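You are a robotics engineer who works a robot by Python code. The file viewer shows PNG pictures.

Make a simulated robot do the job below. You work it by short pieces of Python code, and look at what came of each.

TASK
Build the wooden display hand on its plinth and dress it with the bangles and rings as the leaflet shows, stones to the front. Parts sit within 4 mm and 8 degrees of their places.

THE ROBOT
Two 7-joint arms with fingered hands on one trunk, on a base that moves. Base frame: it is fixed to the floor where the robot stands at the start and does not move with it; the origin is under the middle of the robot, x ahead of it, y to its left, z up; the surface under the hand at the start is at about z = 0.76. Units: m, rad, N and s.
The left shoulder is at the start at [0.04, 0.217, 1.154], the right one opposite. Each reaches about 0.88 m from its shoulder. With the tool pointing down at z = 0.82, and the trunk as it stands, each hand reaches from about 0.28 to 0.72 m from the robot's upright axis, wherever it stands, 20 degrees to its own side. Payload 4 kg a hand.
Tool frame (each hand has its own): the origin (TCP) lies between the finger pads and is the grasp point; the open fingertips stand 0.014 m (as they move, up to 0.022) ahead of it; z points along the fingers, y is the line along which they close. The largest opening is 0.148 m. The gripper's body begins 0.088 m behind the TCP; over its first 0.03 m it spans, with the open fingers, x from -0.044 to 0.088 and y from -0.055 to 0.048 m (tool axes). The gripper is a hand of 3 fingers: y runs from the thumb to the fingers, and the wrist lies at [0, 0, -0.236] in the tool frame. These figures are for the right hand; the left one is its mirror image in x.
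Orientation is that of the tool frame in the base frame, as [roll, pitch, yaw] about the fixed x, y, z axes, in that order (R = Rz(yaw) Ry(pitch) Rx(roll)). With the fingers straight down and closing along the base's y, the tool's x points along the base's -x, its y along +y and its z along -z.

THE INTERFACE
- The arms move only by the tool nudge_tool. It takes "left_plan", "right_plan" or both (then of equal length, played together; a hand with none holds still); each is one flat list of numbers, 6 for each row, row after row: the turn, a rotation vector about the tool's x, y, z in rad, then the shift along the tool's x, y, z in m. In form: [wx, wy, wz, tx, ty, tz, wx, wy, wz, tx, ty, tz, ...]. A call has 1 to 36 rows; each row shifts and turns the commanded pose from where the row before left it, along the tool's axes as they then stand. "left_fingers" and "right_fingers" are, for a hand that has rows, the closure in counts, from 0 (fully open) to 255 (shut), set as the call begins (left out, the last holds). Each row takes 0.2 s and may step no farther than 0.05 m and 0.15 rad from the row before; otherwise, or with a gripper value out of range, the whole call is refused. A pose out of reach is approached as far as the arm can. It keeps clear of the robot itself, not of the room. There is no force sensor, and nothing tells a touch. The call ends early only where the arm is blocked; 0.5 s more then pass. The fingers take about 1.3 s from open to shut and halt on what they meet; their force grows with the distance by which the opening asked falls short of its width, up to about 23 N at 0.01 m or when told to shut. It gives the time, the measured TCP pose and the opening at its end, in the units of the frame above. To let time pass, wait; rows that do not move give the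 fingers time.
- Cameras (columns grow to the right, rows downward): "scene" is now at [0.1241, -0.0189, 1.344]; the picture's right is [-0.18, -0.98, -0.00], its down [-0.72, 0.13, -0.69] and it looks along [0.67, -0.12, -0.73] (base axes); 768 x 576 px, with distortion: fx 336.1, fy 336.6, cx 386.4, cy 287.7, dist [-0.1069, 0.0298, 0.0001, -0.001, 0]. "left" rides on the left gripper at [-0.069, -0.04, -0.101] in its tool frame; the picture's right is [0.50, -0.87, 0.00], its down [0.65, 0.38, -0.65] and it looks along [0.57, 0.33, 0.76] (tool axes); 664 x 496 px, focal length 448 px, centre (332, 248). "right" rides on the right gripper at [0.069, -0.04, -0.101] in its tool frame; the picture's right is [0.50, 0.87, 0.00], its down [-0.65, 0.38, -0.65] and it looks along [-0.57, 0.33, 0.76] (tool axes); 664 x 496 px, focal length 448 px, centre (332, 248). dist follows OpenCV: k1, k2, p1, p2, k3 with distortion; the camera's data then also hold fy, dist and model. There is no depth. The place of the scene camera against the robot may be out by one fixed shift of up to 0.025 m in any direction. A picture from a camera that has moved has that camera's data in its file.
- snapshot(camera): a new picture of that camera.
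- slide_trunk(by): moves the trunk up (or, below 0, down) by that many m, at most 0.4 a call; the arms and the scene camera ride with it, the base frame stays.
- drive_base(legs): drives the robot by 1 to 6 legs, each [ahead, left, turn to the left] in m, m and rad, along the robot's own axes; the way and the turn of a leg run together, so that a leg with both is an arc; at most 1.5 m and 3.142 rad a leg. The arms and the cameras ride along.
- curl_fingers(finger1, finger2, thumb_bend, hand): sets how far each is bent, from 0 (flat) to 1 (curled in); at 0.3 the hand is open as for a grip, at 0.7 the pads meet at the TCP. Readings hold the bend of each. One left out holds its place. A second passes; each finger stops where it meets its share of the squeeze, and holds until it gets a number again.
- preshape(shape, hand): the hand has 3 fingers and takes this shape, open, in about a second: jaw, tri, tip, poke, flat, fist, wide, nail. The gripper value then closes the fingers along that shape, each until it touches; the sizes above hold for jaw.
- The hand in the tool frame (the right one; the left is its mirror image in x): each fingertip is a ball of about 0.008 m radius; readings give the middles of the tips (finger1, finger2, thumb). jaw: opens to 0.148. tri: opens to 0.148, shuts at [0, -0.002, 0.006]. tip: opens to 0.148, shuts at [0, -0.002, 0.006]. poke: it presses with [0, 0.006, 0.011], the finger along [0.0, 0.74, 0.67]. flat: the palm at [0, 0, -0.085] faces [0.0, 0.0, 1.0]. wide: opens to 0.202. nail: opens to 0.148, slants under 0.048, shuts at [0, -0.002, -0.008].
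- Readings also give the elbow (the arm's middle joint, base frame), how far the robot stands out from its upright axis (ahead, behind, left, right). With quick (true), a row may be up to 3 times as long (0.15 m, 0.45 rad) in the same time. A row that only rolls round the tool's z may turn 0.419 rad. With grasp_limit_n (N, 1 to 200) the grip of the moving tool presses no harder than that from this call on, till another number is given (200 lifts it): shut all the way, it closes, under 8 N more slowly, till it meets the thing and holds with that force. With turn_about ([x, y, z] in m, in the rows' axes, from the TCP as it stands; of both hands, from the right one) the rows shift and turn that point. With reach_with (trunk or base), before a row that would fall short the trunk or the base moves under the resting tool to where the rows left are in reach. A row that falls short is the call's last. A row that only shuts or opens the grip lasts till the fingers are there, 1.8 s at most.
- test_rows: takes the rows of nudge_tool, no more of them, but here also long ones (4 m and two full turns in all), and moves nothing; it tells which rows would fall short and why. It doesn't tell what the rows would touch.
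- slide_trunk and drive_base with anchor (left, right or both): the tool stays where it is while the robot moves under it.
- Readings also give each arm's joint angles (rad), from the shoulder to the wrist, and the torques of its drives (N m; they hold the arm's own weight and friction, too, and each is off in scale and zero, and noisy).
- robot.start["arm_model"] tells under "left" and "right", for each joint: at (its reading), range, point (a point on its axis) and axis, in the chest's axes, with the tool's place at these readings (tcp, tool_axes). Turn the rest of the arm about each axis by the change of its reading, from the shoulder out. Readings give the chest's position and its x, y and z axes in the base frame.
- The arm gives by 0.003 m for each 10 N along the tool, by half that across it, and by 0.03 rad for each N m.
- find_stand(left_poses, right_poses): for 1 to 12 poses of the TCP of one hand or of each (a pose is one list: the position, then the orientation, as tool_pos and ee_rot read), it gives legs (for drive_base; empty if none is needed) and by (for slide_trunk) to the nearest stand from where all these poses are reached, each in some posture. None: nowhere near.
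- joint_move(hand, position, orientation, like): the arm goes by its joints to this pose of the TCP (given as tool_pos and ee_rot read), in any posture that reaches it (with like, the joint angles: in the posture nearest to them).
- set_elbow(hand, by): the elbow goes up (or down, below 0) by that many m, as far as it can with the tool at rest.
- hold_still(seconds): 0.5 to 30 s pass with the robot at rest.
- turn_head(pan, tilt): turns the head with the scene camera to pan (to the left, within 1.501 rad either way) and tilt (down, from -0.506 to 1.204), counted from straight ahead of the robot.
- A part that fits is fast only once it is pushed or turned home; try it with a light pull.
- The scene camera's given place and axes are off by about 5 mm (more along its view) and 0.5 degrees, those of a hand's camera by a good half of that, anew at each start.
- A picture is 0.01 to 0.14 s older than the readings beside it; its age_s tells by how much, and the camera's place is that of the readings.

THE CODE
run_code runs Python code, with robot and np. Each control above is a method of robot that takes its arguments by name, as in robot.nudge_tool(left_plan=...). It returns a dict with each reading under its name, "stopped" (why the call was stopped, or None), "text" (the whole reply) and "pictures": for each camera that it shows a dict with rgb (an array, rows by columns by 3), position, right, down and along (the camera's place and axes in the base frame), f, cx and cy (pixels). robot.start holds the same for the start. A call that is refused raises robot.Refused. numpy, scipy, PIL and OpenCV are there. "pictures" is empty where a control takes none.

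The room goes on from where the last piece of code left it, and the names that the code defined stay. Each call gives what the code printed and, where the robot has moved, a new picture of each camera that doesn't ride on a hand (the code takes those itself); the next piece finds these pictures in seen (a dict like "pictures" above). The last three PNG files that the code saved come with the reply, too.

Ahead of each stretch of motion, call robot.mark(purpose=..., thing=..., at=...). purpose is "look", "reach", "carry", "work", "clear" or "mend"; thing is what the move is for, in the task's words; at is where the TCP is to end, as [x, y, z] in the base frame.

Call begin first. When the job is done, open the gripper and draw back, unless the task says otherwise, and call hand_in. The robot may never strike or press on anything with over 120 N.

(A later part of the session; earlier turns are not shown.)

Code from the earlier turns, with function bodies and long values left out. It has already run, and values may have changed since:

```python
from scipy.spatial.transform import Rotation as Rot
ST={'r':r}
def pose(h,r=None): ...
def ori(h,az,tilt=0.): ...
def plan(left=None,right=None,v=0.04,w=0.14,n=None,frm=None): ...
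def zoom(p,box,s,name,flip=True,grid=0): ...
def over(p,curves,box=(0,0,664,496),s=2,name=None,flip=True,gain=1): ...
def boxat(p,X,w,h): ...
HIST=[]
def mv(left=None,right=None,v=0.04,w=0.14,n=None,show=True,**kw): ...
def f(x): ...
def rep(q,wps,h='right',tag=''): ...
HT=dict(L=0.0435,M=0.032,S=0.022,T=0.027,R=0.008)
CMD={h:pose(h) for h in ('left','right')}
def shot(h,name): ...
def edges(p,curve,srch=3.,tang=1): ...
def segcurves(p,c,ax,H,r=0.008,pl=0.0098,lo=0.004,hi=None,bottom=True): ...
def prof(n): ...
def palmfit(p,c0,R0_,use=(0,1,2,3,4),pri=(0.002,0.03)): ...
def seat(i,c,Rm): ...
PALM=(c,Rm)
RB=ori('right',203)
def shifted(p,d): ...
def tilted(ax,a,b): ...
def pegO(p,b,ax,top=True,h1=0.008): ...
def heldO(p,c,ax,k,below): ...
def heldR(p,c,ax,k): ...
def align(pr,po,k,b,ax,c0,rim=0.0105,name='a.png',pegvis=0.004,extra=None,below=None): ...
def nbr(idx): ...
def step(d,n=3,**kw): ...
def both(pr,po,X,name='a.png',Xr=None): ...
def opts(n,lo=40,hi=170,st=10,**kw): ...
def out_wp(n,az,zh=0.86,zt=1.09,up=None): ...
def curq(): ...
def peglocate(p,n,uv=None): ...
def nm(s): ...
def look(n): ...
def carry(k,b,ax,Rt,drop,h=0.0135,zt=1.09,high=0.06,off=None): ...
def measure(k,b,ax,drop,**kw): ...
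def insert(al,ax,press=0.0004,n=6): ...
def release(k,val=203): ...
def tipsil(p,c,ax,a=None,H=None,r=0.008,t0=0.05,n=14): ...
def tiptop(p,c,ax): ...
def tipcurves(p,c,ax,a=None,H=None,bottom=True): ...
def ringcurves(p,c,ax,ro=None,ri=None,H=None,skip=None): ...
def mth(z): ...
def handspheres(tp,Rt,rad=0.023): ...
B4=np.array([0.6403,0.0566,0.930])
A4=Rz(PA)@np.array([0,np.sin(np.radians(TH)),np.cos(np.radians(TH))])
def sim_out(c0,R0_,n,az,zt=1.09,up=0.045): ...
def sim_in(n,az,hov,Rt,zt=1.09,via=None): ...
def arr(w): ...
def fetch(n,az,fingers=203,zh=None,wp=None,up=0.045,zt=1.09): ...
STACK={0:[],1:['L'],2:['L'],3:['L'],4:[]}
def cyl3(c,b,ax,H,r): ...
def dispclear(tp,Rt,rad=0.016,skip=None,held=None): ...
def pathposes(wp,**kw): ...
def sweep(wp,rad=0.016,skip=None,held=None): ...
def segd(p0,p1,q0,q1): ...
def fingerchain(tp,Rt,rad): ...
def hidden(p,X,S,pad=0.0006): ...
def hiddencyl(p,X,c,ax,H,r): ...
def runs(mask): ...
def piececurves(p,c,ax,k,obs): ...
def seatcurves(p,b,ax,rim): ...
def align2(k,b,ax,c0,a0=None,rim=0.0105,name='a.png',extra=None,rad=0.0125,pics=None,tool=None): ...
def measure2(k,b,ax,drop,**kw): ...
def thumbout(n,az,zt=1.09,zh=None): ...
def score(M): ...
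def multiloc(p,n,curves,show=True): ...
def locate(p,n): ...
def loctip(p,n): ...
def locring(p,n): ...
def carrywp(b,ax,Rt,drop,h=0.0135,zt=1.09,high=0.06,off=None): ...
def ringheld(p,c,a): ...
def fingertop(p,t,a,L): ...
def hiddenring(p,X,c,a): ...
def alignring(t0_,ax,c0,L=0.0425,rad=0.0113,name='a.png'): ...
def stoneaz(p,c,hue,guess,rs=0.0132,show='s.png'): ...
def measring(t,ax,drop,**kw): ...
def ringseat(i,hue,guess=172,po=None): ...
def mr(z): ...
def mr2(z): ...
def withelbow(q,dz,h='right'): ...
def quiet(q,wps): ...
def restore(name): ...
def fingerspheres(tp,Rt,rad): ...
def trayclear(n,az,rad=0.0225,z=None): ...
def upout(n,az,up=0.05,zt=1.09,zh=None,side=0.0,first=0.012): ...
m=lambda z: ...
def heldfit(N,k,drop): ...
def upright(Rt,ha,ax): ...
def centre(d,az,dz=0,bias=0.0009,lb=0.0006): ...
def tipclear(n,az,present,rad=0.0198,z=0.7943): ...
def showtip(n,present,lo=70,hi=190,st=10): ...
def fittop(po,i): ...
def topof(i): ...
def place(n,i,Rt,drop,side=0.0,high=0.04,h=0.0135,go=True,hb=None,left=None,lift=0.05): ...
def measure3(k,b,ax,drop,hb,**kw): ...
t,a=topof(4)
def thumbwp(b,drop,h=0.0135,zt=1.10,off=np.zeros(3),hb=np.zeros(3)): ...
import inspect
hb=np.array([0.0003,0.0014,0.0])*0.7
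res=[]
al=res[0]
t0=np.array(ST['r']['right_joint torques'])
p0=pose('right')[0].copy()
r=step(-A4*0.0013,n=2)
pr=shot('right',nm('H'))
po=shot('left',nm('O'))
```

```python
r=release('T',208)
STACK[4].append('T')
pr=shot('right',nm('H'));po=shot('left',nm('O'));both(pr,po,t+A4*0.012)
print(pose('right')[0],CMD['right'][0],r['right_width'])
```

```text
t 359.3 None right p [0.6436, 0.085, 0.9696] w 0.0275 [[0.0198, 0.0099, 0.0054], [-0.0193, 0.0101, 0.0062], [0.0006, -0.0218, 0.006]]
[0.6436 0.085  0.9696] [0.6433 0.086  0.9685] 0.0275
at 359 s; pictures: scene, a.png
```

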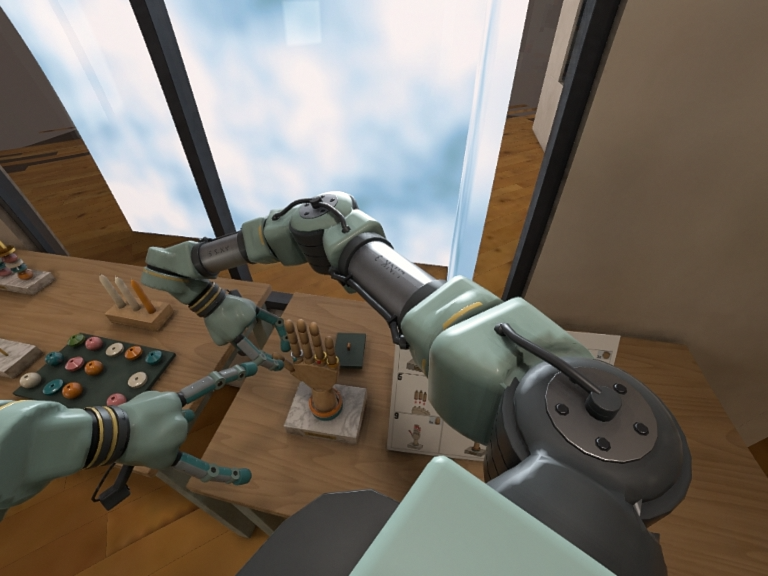

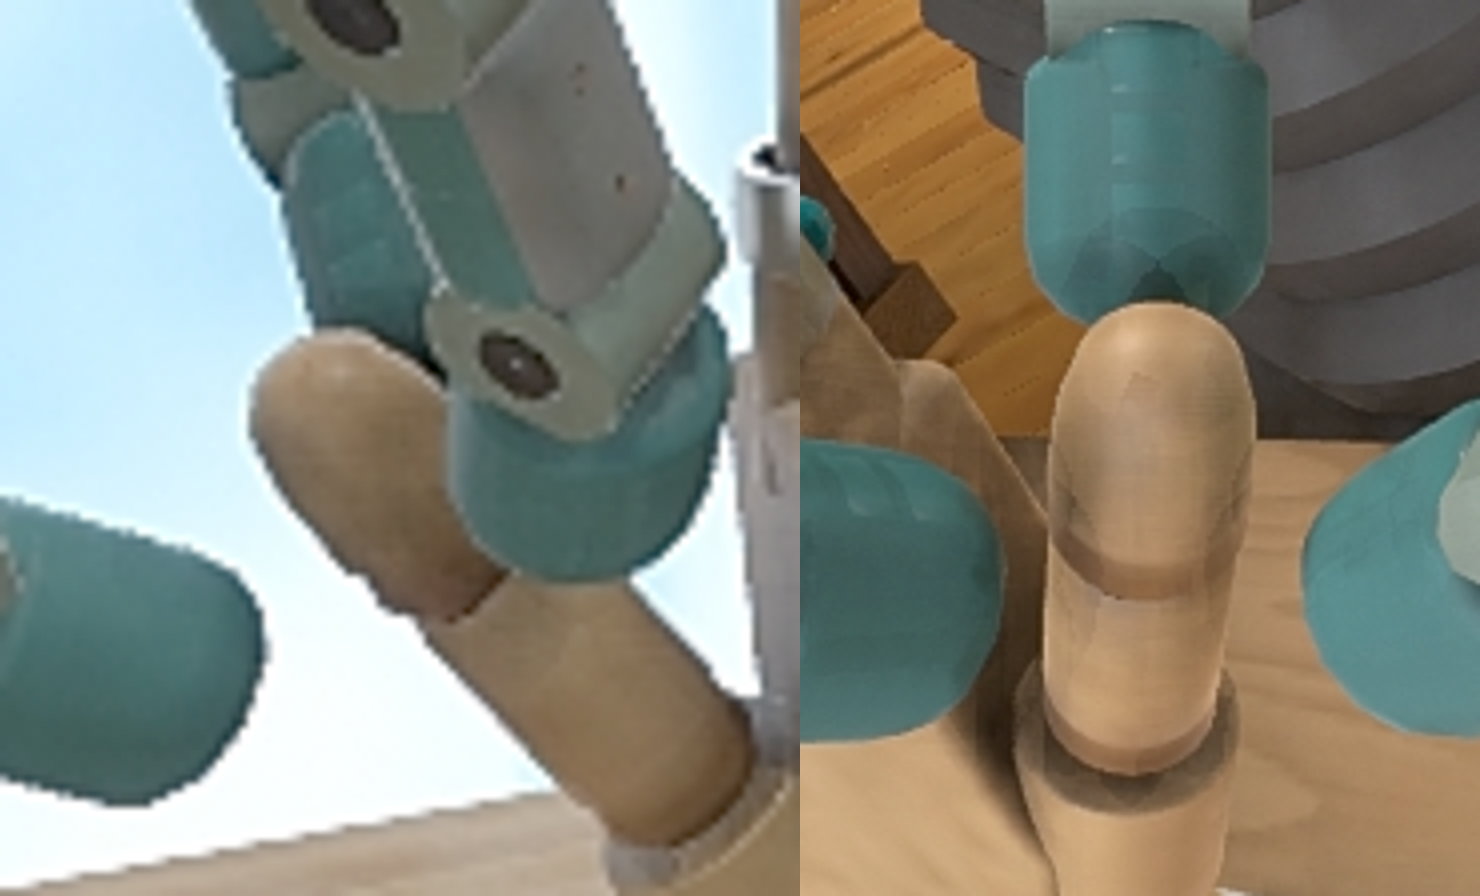

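```python
c0,RT=CMD['right']
Rh=Rot.from_rotvec(0.6*Rot.from_matrix(RT@RB.T).as_rotvec()).as_matrix()@RB
w1=[(c0+A4*0.065,RT,0.03),([0.675,0.135,1.125],Rh)]
w2=[([0.70,0.06,1.19],RB,0.06),([0.68,-0.20,1.19],ori('right',185))]
q1=rep(curq(),w1)
print(robot.test_rows(**plan(None,w1+w2,0.04,0.14,None,frm=CMD)[0])['text'])
rep(curq(),w1+w2)
```

```text
(wp, rad=0.016, skip=None, held=None)
 q [ 1.79  0.43 -1.79  1.06 -2.27  2.48 -0.88] el [ 0.646 -0.058  1.342] leaf 0.246 marg [1.18 0.72 0.67 0.92 0.54 0.36 2.1 ] err 0.0000
every row is in reach
right fingertips at the last pose, as now bent (base frame): [[0.693, -0.217, 1.184], [0.659, -0.202, 1.184], [0.69, -0.18, 1.184]]
 q [ 2.06  1.55 -1.51  2.12 -2.44  2.75 -0.75] el [ 0.652 -0.445  1.295] leaf 0.246 marg [0.91 0.72 0.67 0.39 0.43 0.12 2.1 ] err 0.0000
at 359 s; pictures: scene
```

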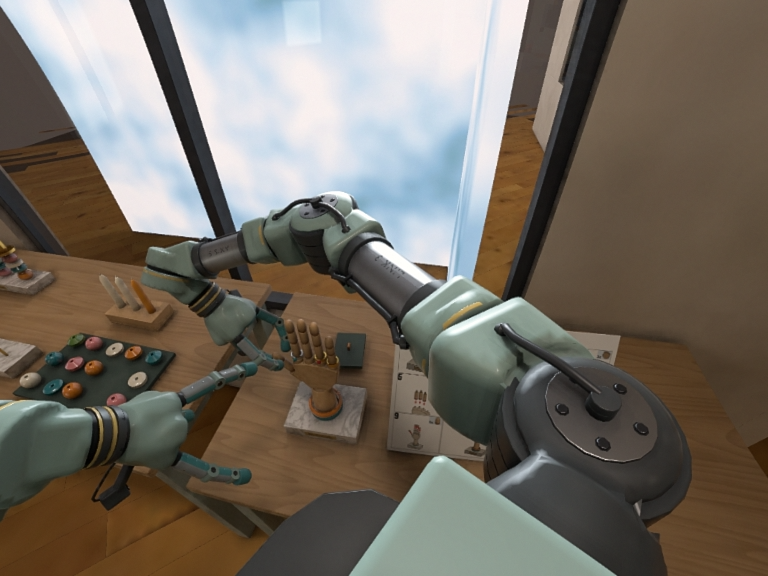

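```python
c0,RT=CMD['right']
Rh=Rot.from_rotvec(0.45*Rot.from_matrix(RT@RB.T).as_rotvec()).as_matrix()@RB
w1=[(c0+A4*0.065,RT,0.025),([0.705,0.105,1.12],Rh)]
w2=[([0.745,0.04,1.155],None,0.05),([0.775,-0.13,1.155],RB)]
sweep(w1,rad=0.022,skip=4)
rep(curq(),w1+w2)
print(robot.test_rows(**plan(None,w1+w2,0.04,0.14,None,frm=CMD)[0])['text'])
```

```text
rows 7 display (0.0235, 3) left 0.056
 q [ 1.97  1.35 -1.67  1.74 -2.29  2.33 -0.98] el [ 0.682 -0.382  1.314] leaf 0.246 marg [1.   0.72 0.67 0.77 0.54 0.37 2.02] err 0.0000
every row is in reach
right fingertips at the last pose, as now bent (base frame): [[0.793, -0.142, 1.149], [0.755, -0.139, 1.149], [0.778, -0.108, 1.149]]
at 359 s; pictures: scene
```

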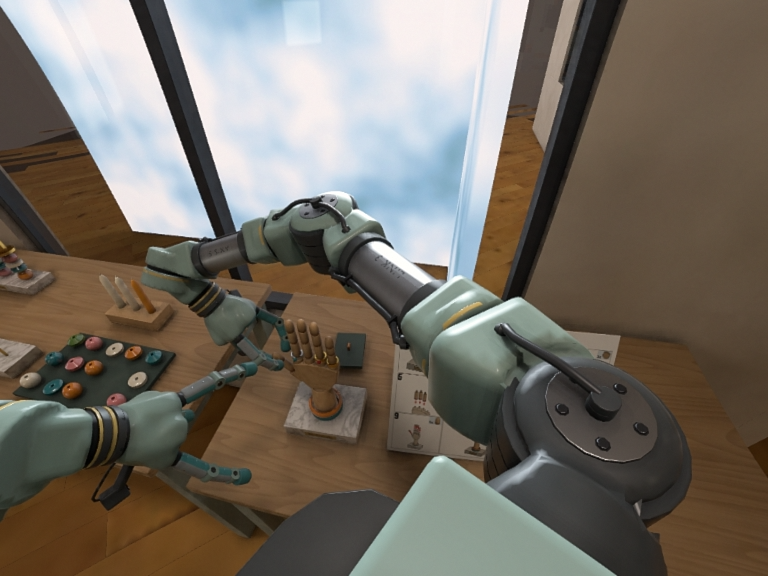

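```python
robot.mark(purpose="clear",thing="display hand",at=[0.775,-0.13,1.155])
r=mv(right=w1)
if not r['stopped']:
    r=mv(right=w2,right_fingers=0)
from PIL import Image
po=shot('left',nm('O'));pr=shot('right',nm('H'));ps=robot.snapshot(camera='scene')['pictures']['scene']
Image.fromarray(po['rgb']).resize((1328,992),Image.LANCZOS).save('f_left.png')
Image.fromarray(pr['rgb']).resize((1328,992),Image.LANCZOS).save('f_right.png')
Image.fromarray(ps['rgb'][290:480,240:430]).resize((1140,1140),Image.LANCZOS).save('f_scene.png')
```

```text
t=361.4 n=7 right p=[0.7065 0.1044 1.121 ] err mm [ 1.5 -0.6  1. ] mrad [ 0. -2.  4.] w=0.0270 q=[ 1.76  0.6  -1.69  1.24 -2.31  2.41 -0.8 ] el=[ 0.673 -0.114  1.332]
t=364.4 n=10 right p=[ 0.7752 -0.1302  1.1558] err mm [ 0.2 -0.2  0.8] mrad [-3.  1.  4.] w=0.1483 q=[ 1.98  1.35 -1.68  1.76 -2.29  2.33 -0.97] el=[ 0.682 -0.383  1.318]
at 364 s; pictures: scene, f_left.png, f_right.png, f_scene.png
```

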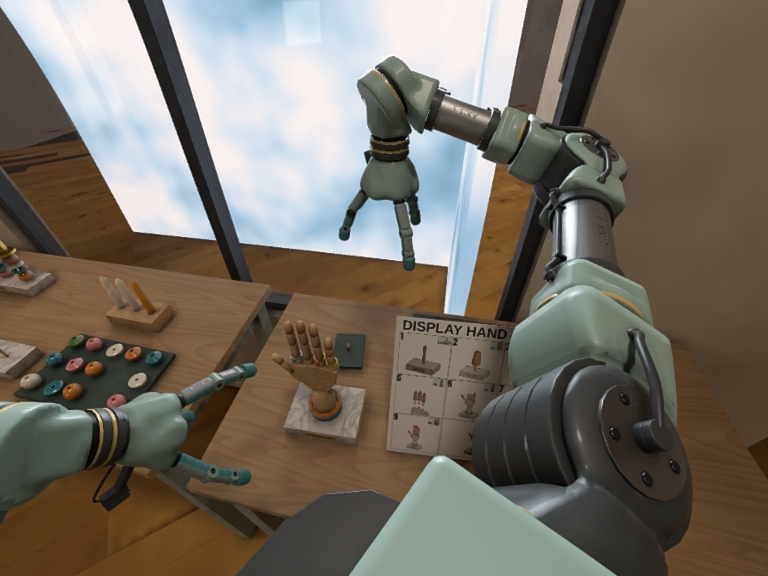

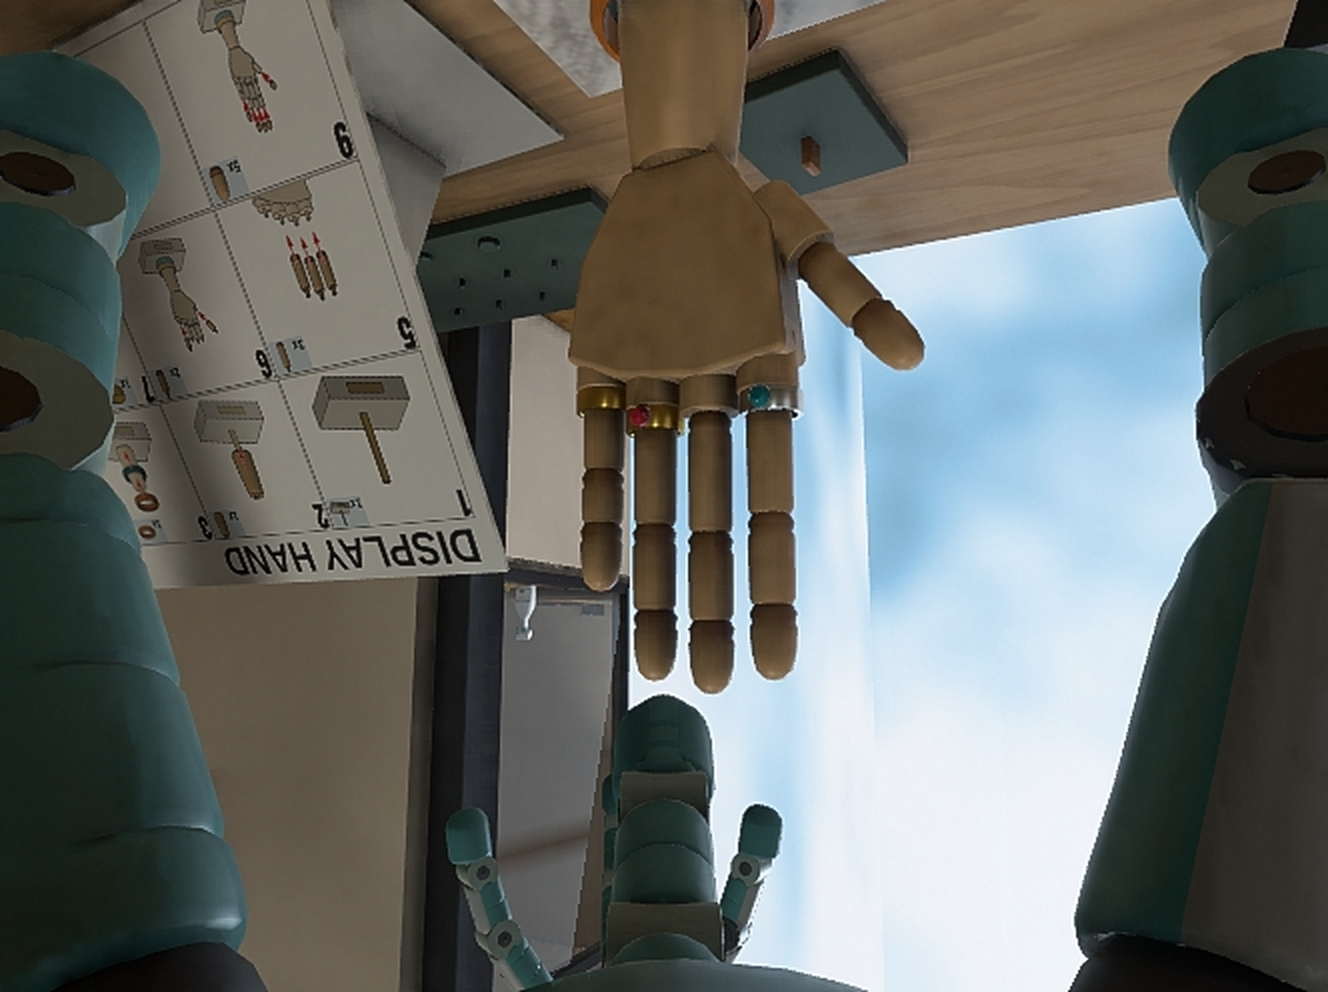

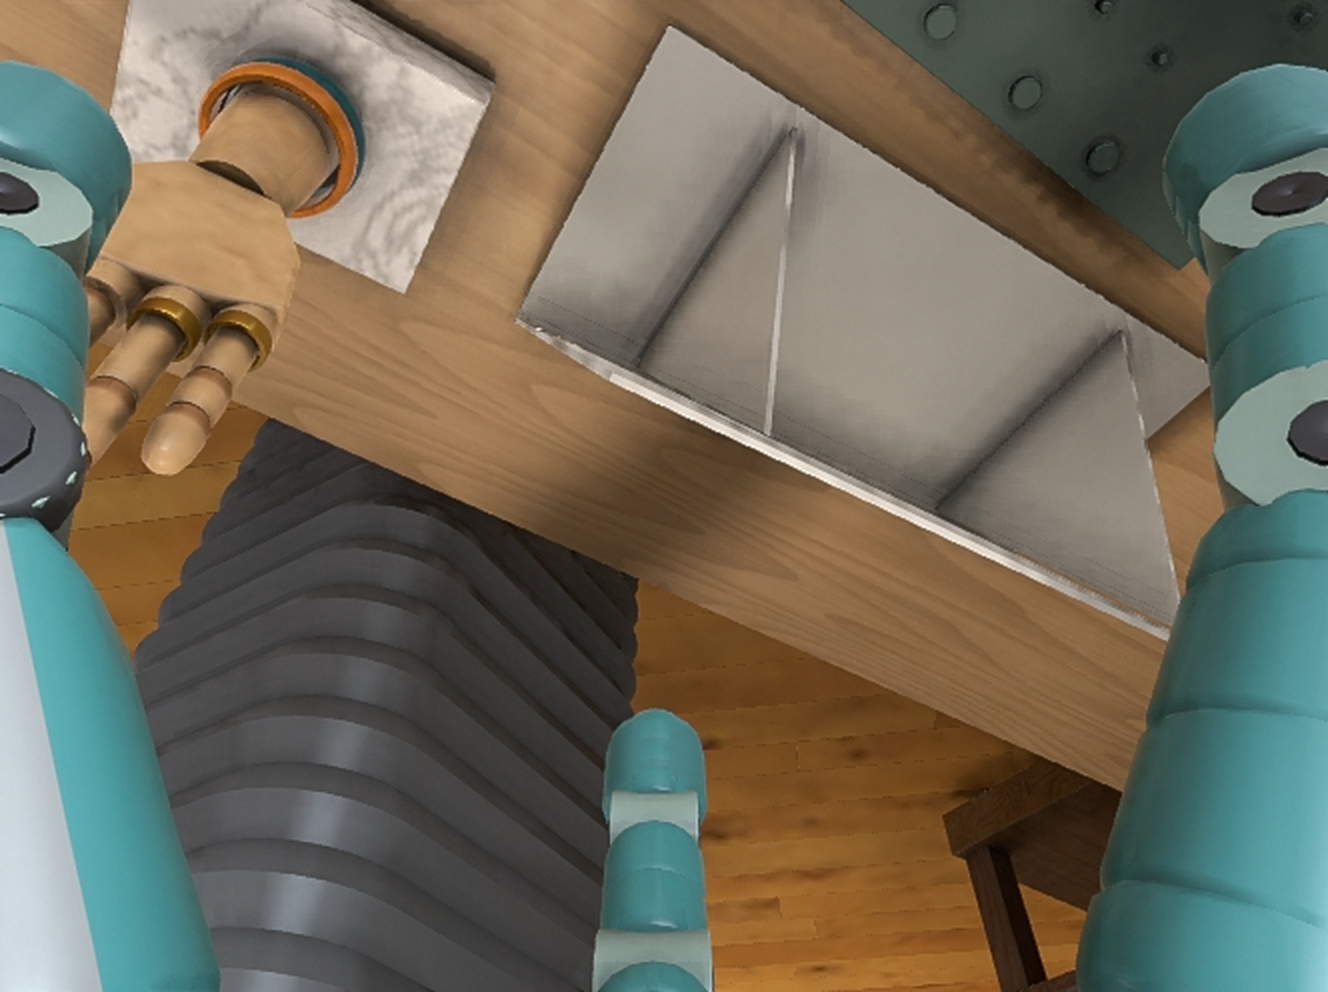

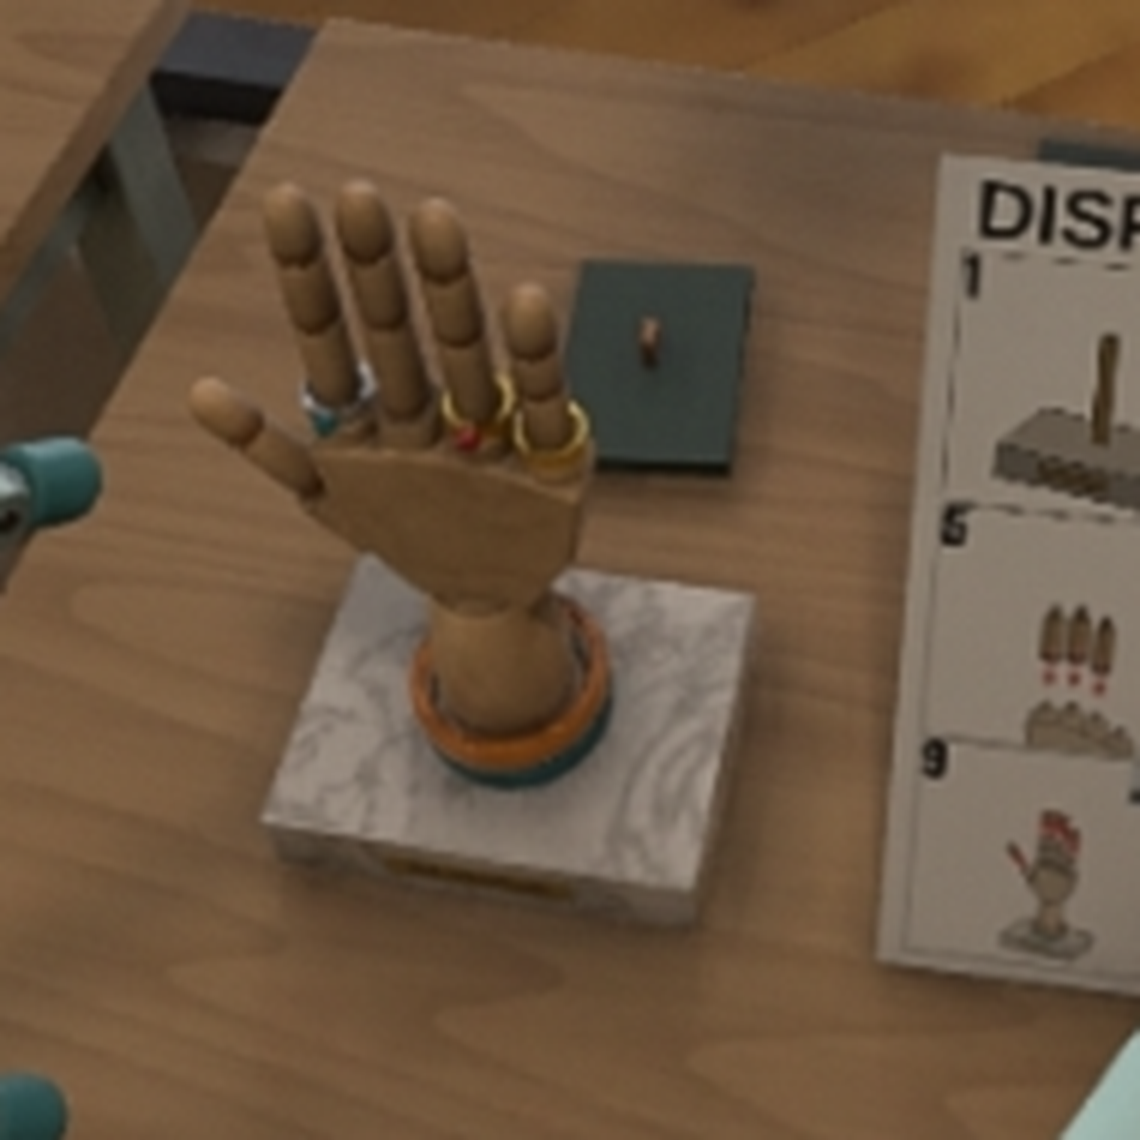

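```python
import cv2
print(STACK,HT)
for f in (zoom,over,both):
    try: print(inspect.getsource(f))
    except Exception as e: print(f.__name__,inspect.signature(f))
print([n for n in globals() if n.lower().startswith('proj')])
acc=np.mean([shot('left',nm('O'))['rgb'].astype(float) for _ in range(4)],0)
im=np.clip((acc/255)**0.7*255,0,255).astype(np.uint8)
crop=im[60:360,250:500]
Image.fromarray(crop[::-1,::-1]).resize((1125,1350),Image.LANCZOS).save('f_left.png')
```

```text
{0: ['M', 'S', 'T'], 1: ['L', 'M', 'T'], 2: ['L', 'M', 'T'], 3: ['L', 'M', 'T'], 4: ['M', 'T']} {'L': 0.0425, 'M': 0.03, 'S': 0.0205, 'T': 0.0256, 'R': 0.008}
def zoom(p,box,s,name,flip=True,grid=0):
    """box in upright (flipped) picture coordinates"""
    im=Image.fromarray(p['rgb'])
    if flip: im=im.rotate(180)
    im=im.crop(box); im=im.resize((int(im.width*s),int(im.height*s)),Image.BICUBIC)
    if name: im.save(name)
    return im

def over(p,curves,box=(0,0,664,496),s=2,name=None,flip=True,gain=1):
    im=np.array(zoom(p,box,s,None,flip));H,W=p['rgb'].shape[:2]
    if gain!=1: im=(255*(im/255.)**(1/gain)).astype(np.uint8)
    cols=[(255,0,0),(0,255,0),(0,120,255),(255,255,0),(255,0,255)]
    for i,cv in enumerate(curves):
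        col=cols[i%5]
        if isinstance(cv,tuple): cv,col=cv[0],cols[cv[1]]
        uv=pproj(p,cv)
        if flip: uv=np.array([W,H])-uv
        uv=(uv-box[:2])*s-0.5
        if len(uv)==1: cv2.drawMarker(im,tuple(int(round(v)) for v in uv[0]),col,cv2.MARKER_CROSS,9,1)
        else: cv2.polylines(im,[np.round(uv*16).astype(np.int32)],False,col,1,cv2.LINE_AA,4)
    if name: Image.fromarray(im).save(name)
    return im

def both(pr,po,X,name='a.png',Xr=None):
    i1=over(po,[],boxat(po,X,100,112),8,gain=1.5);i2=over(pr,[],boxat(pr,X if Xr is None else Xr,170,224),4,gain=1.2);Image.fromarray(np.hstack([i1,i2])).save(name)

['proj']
at 364 s; pictures: f_left.png
```

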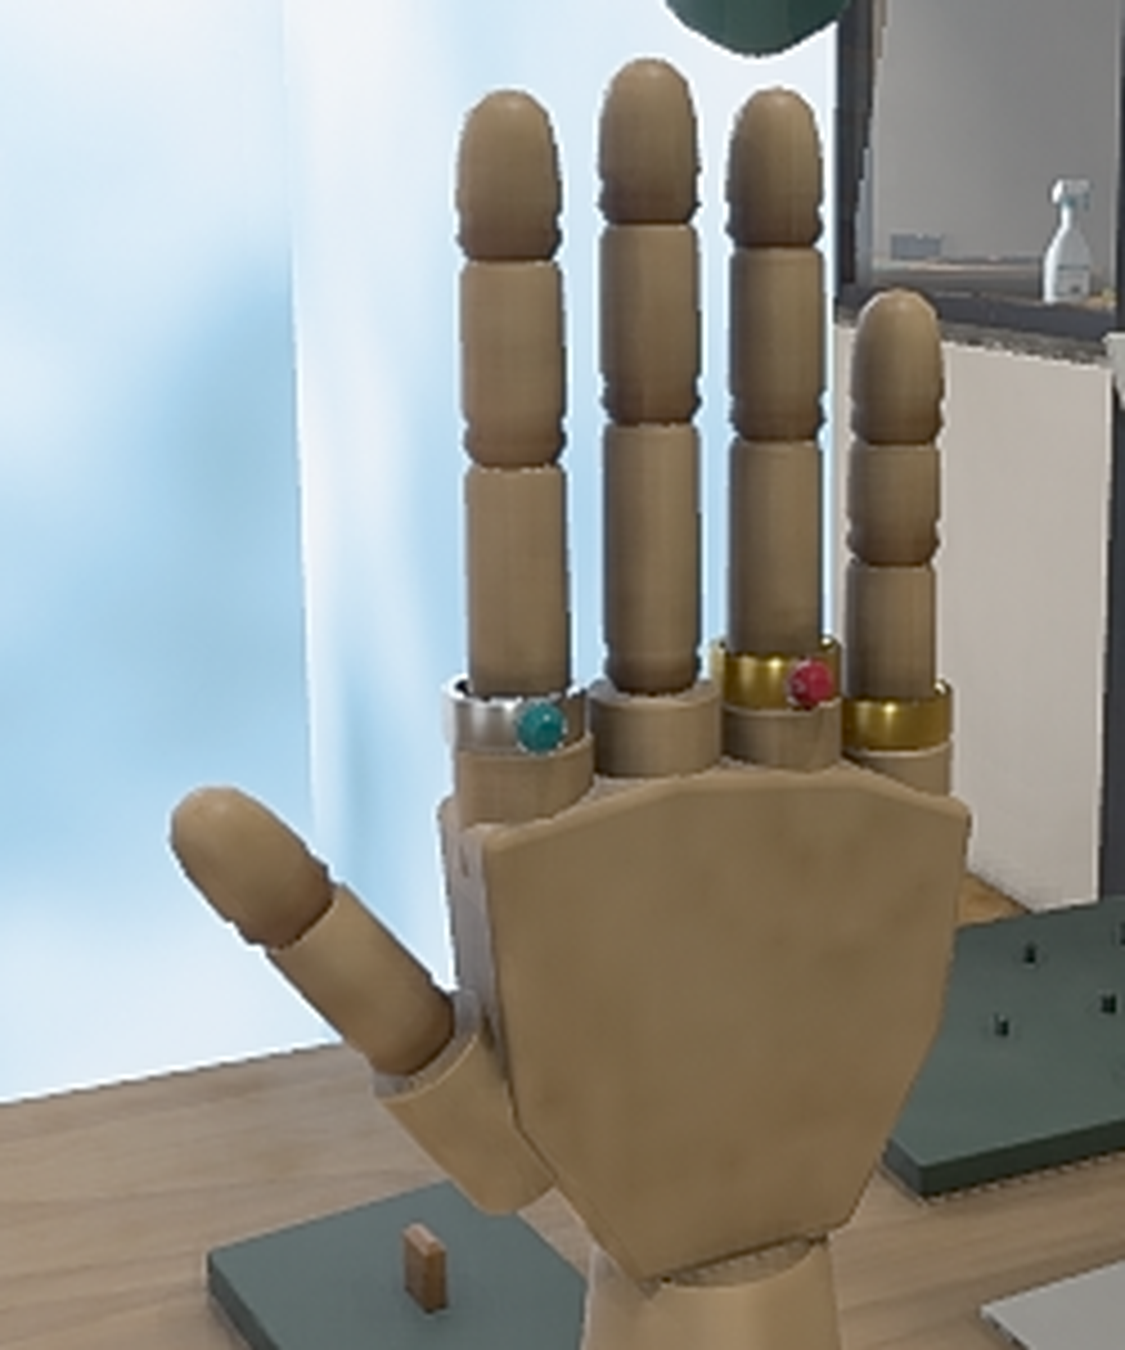

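```python
po=shot('left',nm('O'))
cur=[]
cur.append((np.array([B4-A4*0.015,B4+A4*0.06]),1))
fr=np.array([np.cos(np.radians(173)),np.sin(np.radians(173)),0])
for i in range(4):
    b,ax=seat(i,*PALM)
    cur.append((np.array([b,b+ax*0.105]),1))
    if i in (1,3): cur.append((np.array([b+ax*0.004+fr*0.0135]),3))
over(po,cur,boxat(po,np.array([0.64,0.015,0.995]),250,280),4.5,name='a.png',gain=1.5);
lp,lR=pose('left');LT=[lp+lR@np.array(x) for x in ST['r']['left_fingertips']];print(np.round(LT,3),ST['r']['left_width'],ST['r']['right_width'])
print([np.round(seat(i,*PALM)[0],3) for i in range(4)])
```

```text
[[0.416 0.064 1.003]
 [0.535 0.068 1.082]
 [0.499 0.18  1.002]] 0.1479 0.1483
[array([ 0.629, -0.025,  0.967]), array([ 0.632, -0.003,  0.977]), array([0.635, 0.018, 0.981]), array([0.638, 0.04 , 0.976])]
at 364 s; pictures: a.png
```

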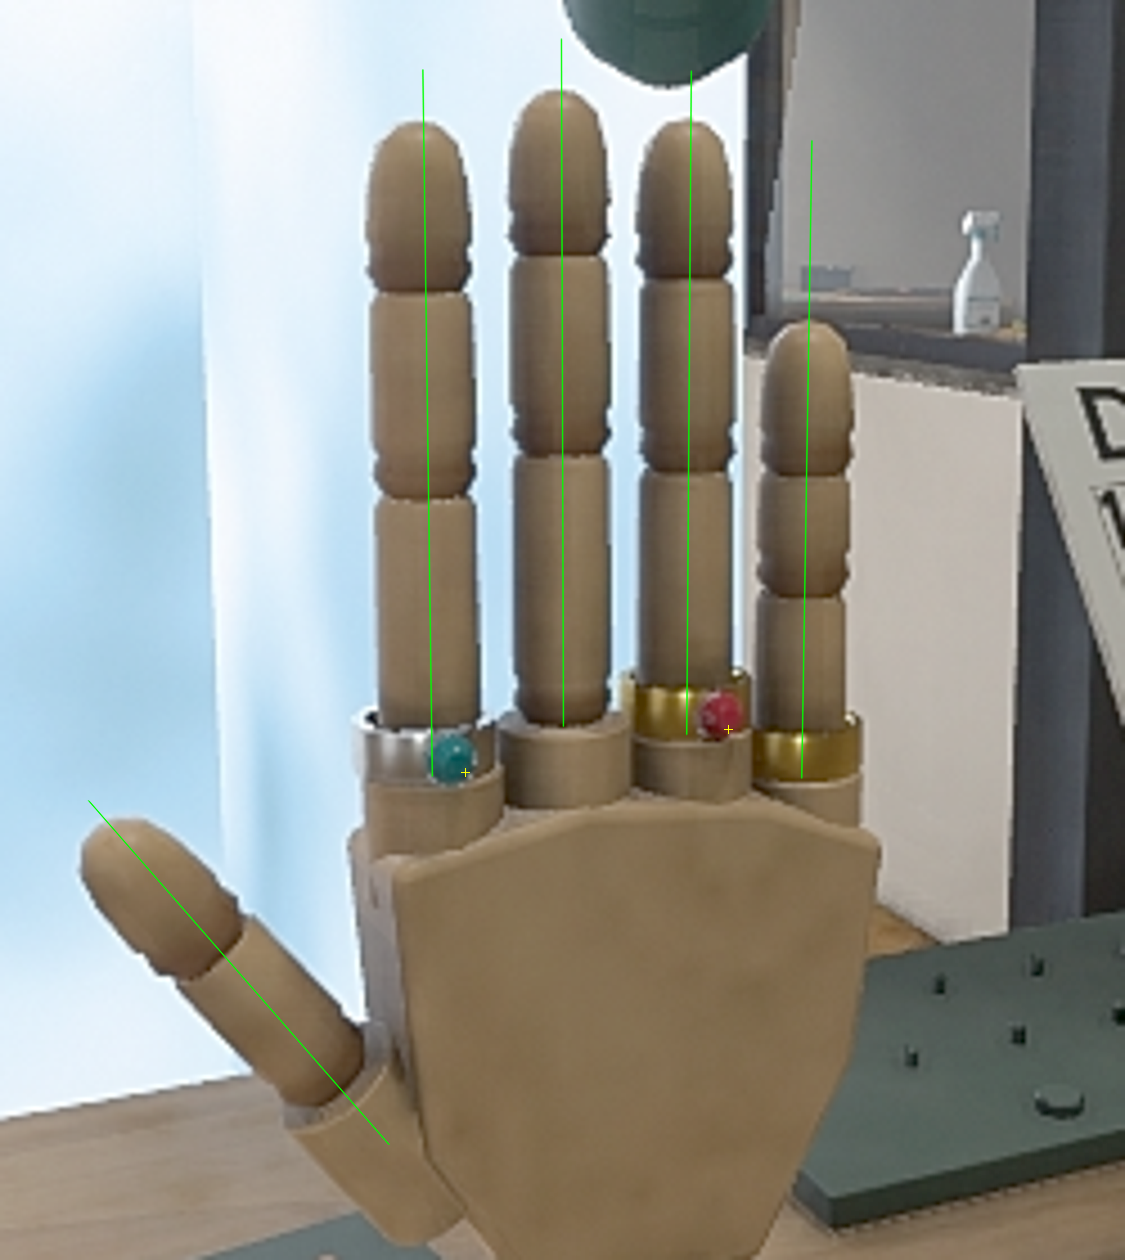

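```python
ps=robot.snapshot(camera='scene')['pictures']['scene']
accs=np.mean([robot.snapshot(camera='scene')['pictures']['scene']['rgb'].astype(float) for _ in range(6)],0)
accl=np.mean([shot('left',nm('O'))['rgb'].astype(float) for _ in range(6)],0)[::-1,::-1]
for i in (3,1):
    b,ax=seat(i,*PALM)
    for nme,p in (('left',po),('scene',ps)):
        d=np.array(p['position'])-b;print(i,nme,'az %.1f el %.1f dist %.3f'%(np.degrees(np.arctan2(d[1],d[0]))%360,np.degrees(np.arcsin(d[2]/np.linalg.norm(d))),np.linalg.norm(d)))
bx=boxat(po,seat(2,*PALM)[0],110,44);print(bx)
A=Image.fromarray((255*(accl/255)**0.7).astype(np.uint8)).crop(bx).resize((1320,528),Image.BICUBIC)
B=Image.fromarray((255*(accs/255)**0.8).astype(np.uint8)).crop((286,346,341,372)).resize((1320,624),Image.BICUBIC)
Image.fromarray(np.vstack([np.array(A),np.array(B)])).save('a.png')
```

```text
3 left az 152.0 el 16.2 dist 0.311
3 scene az 205.1 el 50.8 dist 0.646
1 left az 144.6 el 15.2 dist 0.328
1 scene az 199.6 el 52.2 dist 0.632
(254, 268, 364, 312)
at 364 s; pictures: a.png
```

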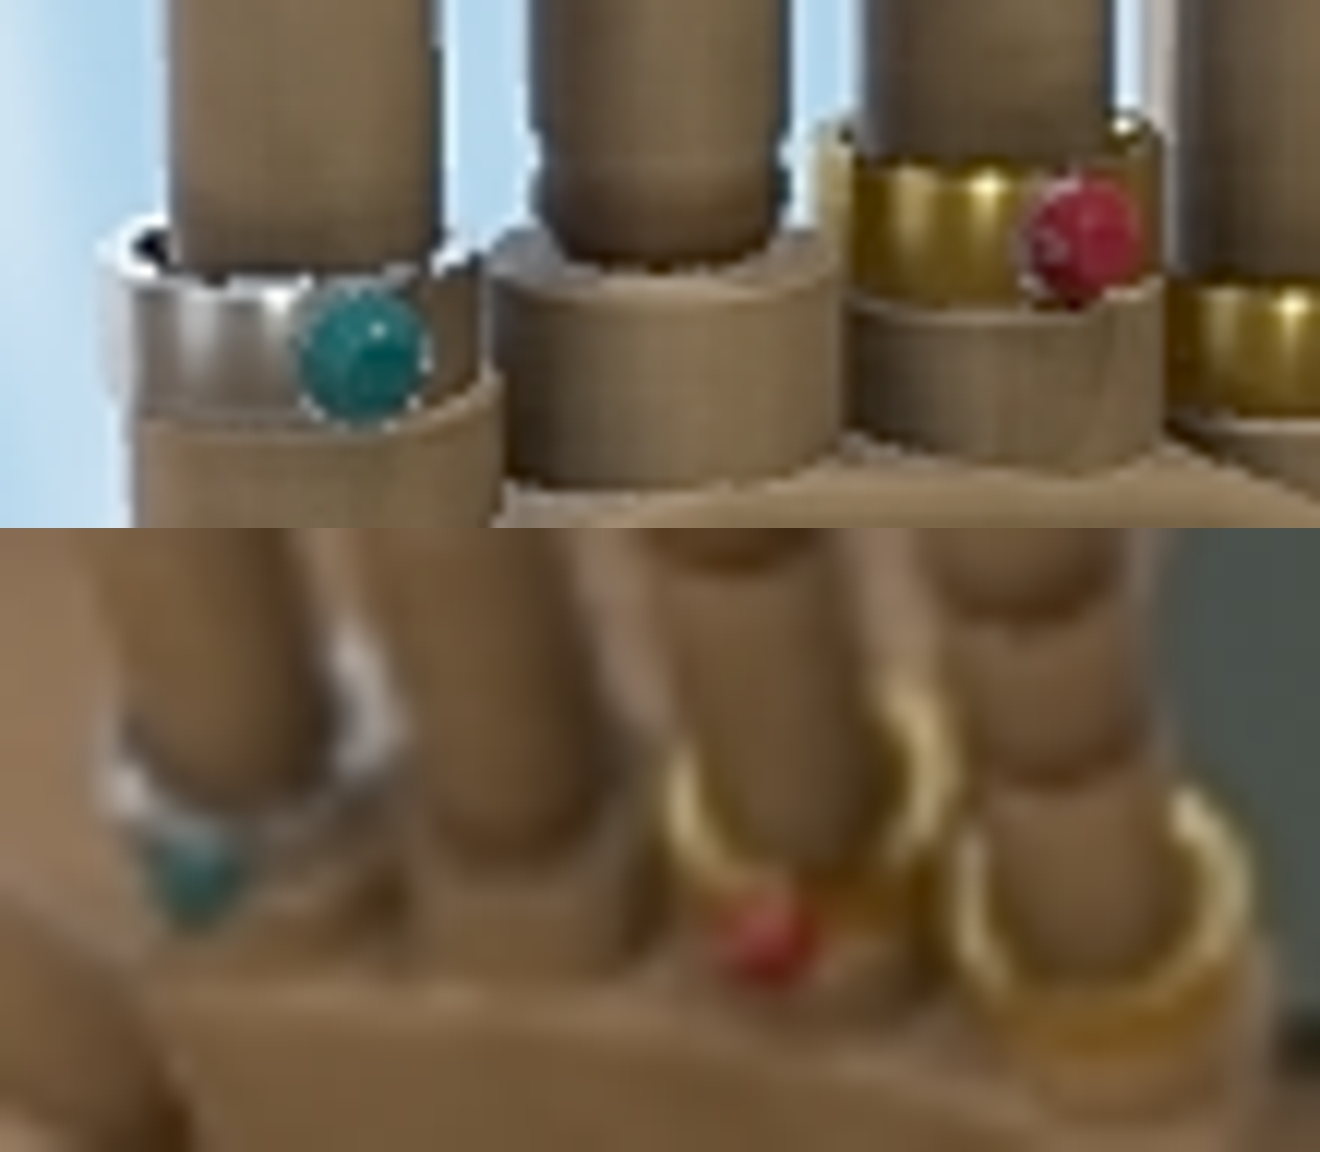

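Request:
hand_in()

```text
Handed in.
```

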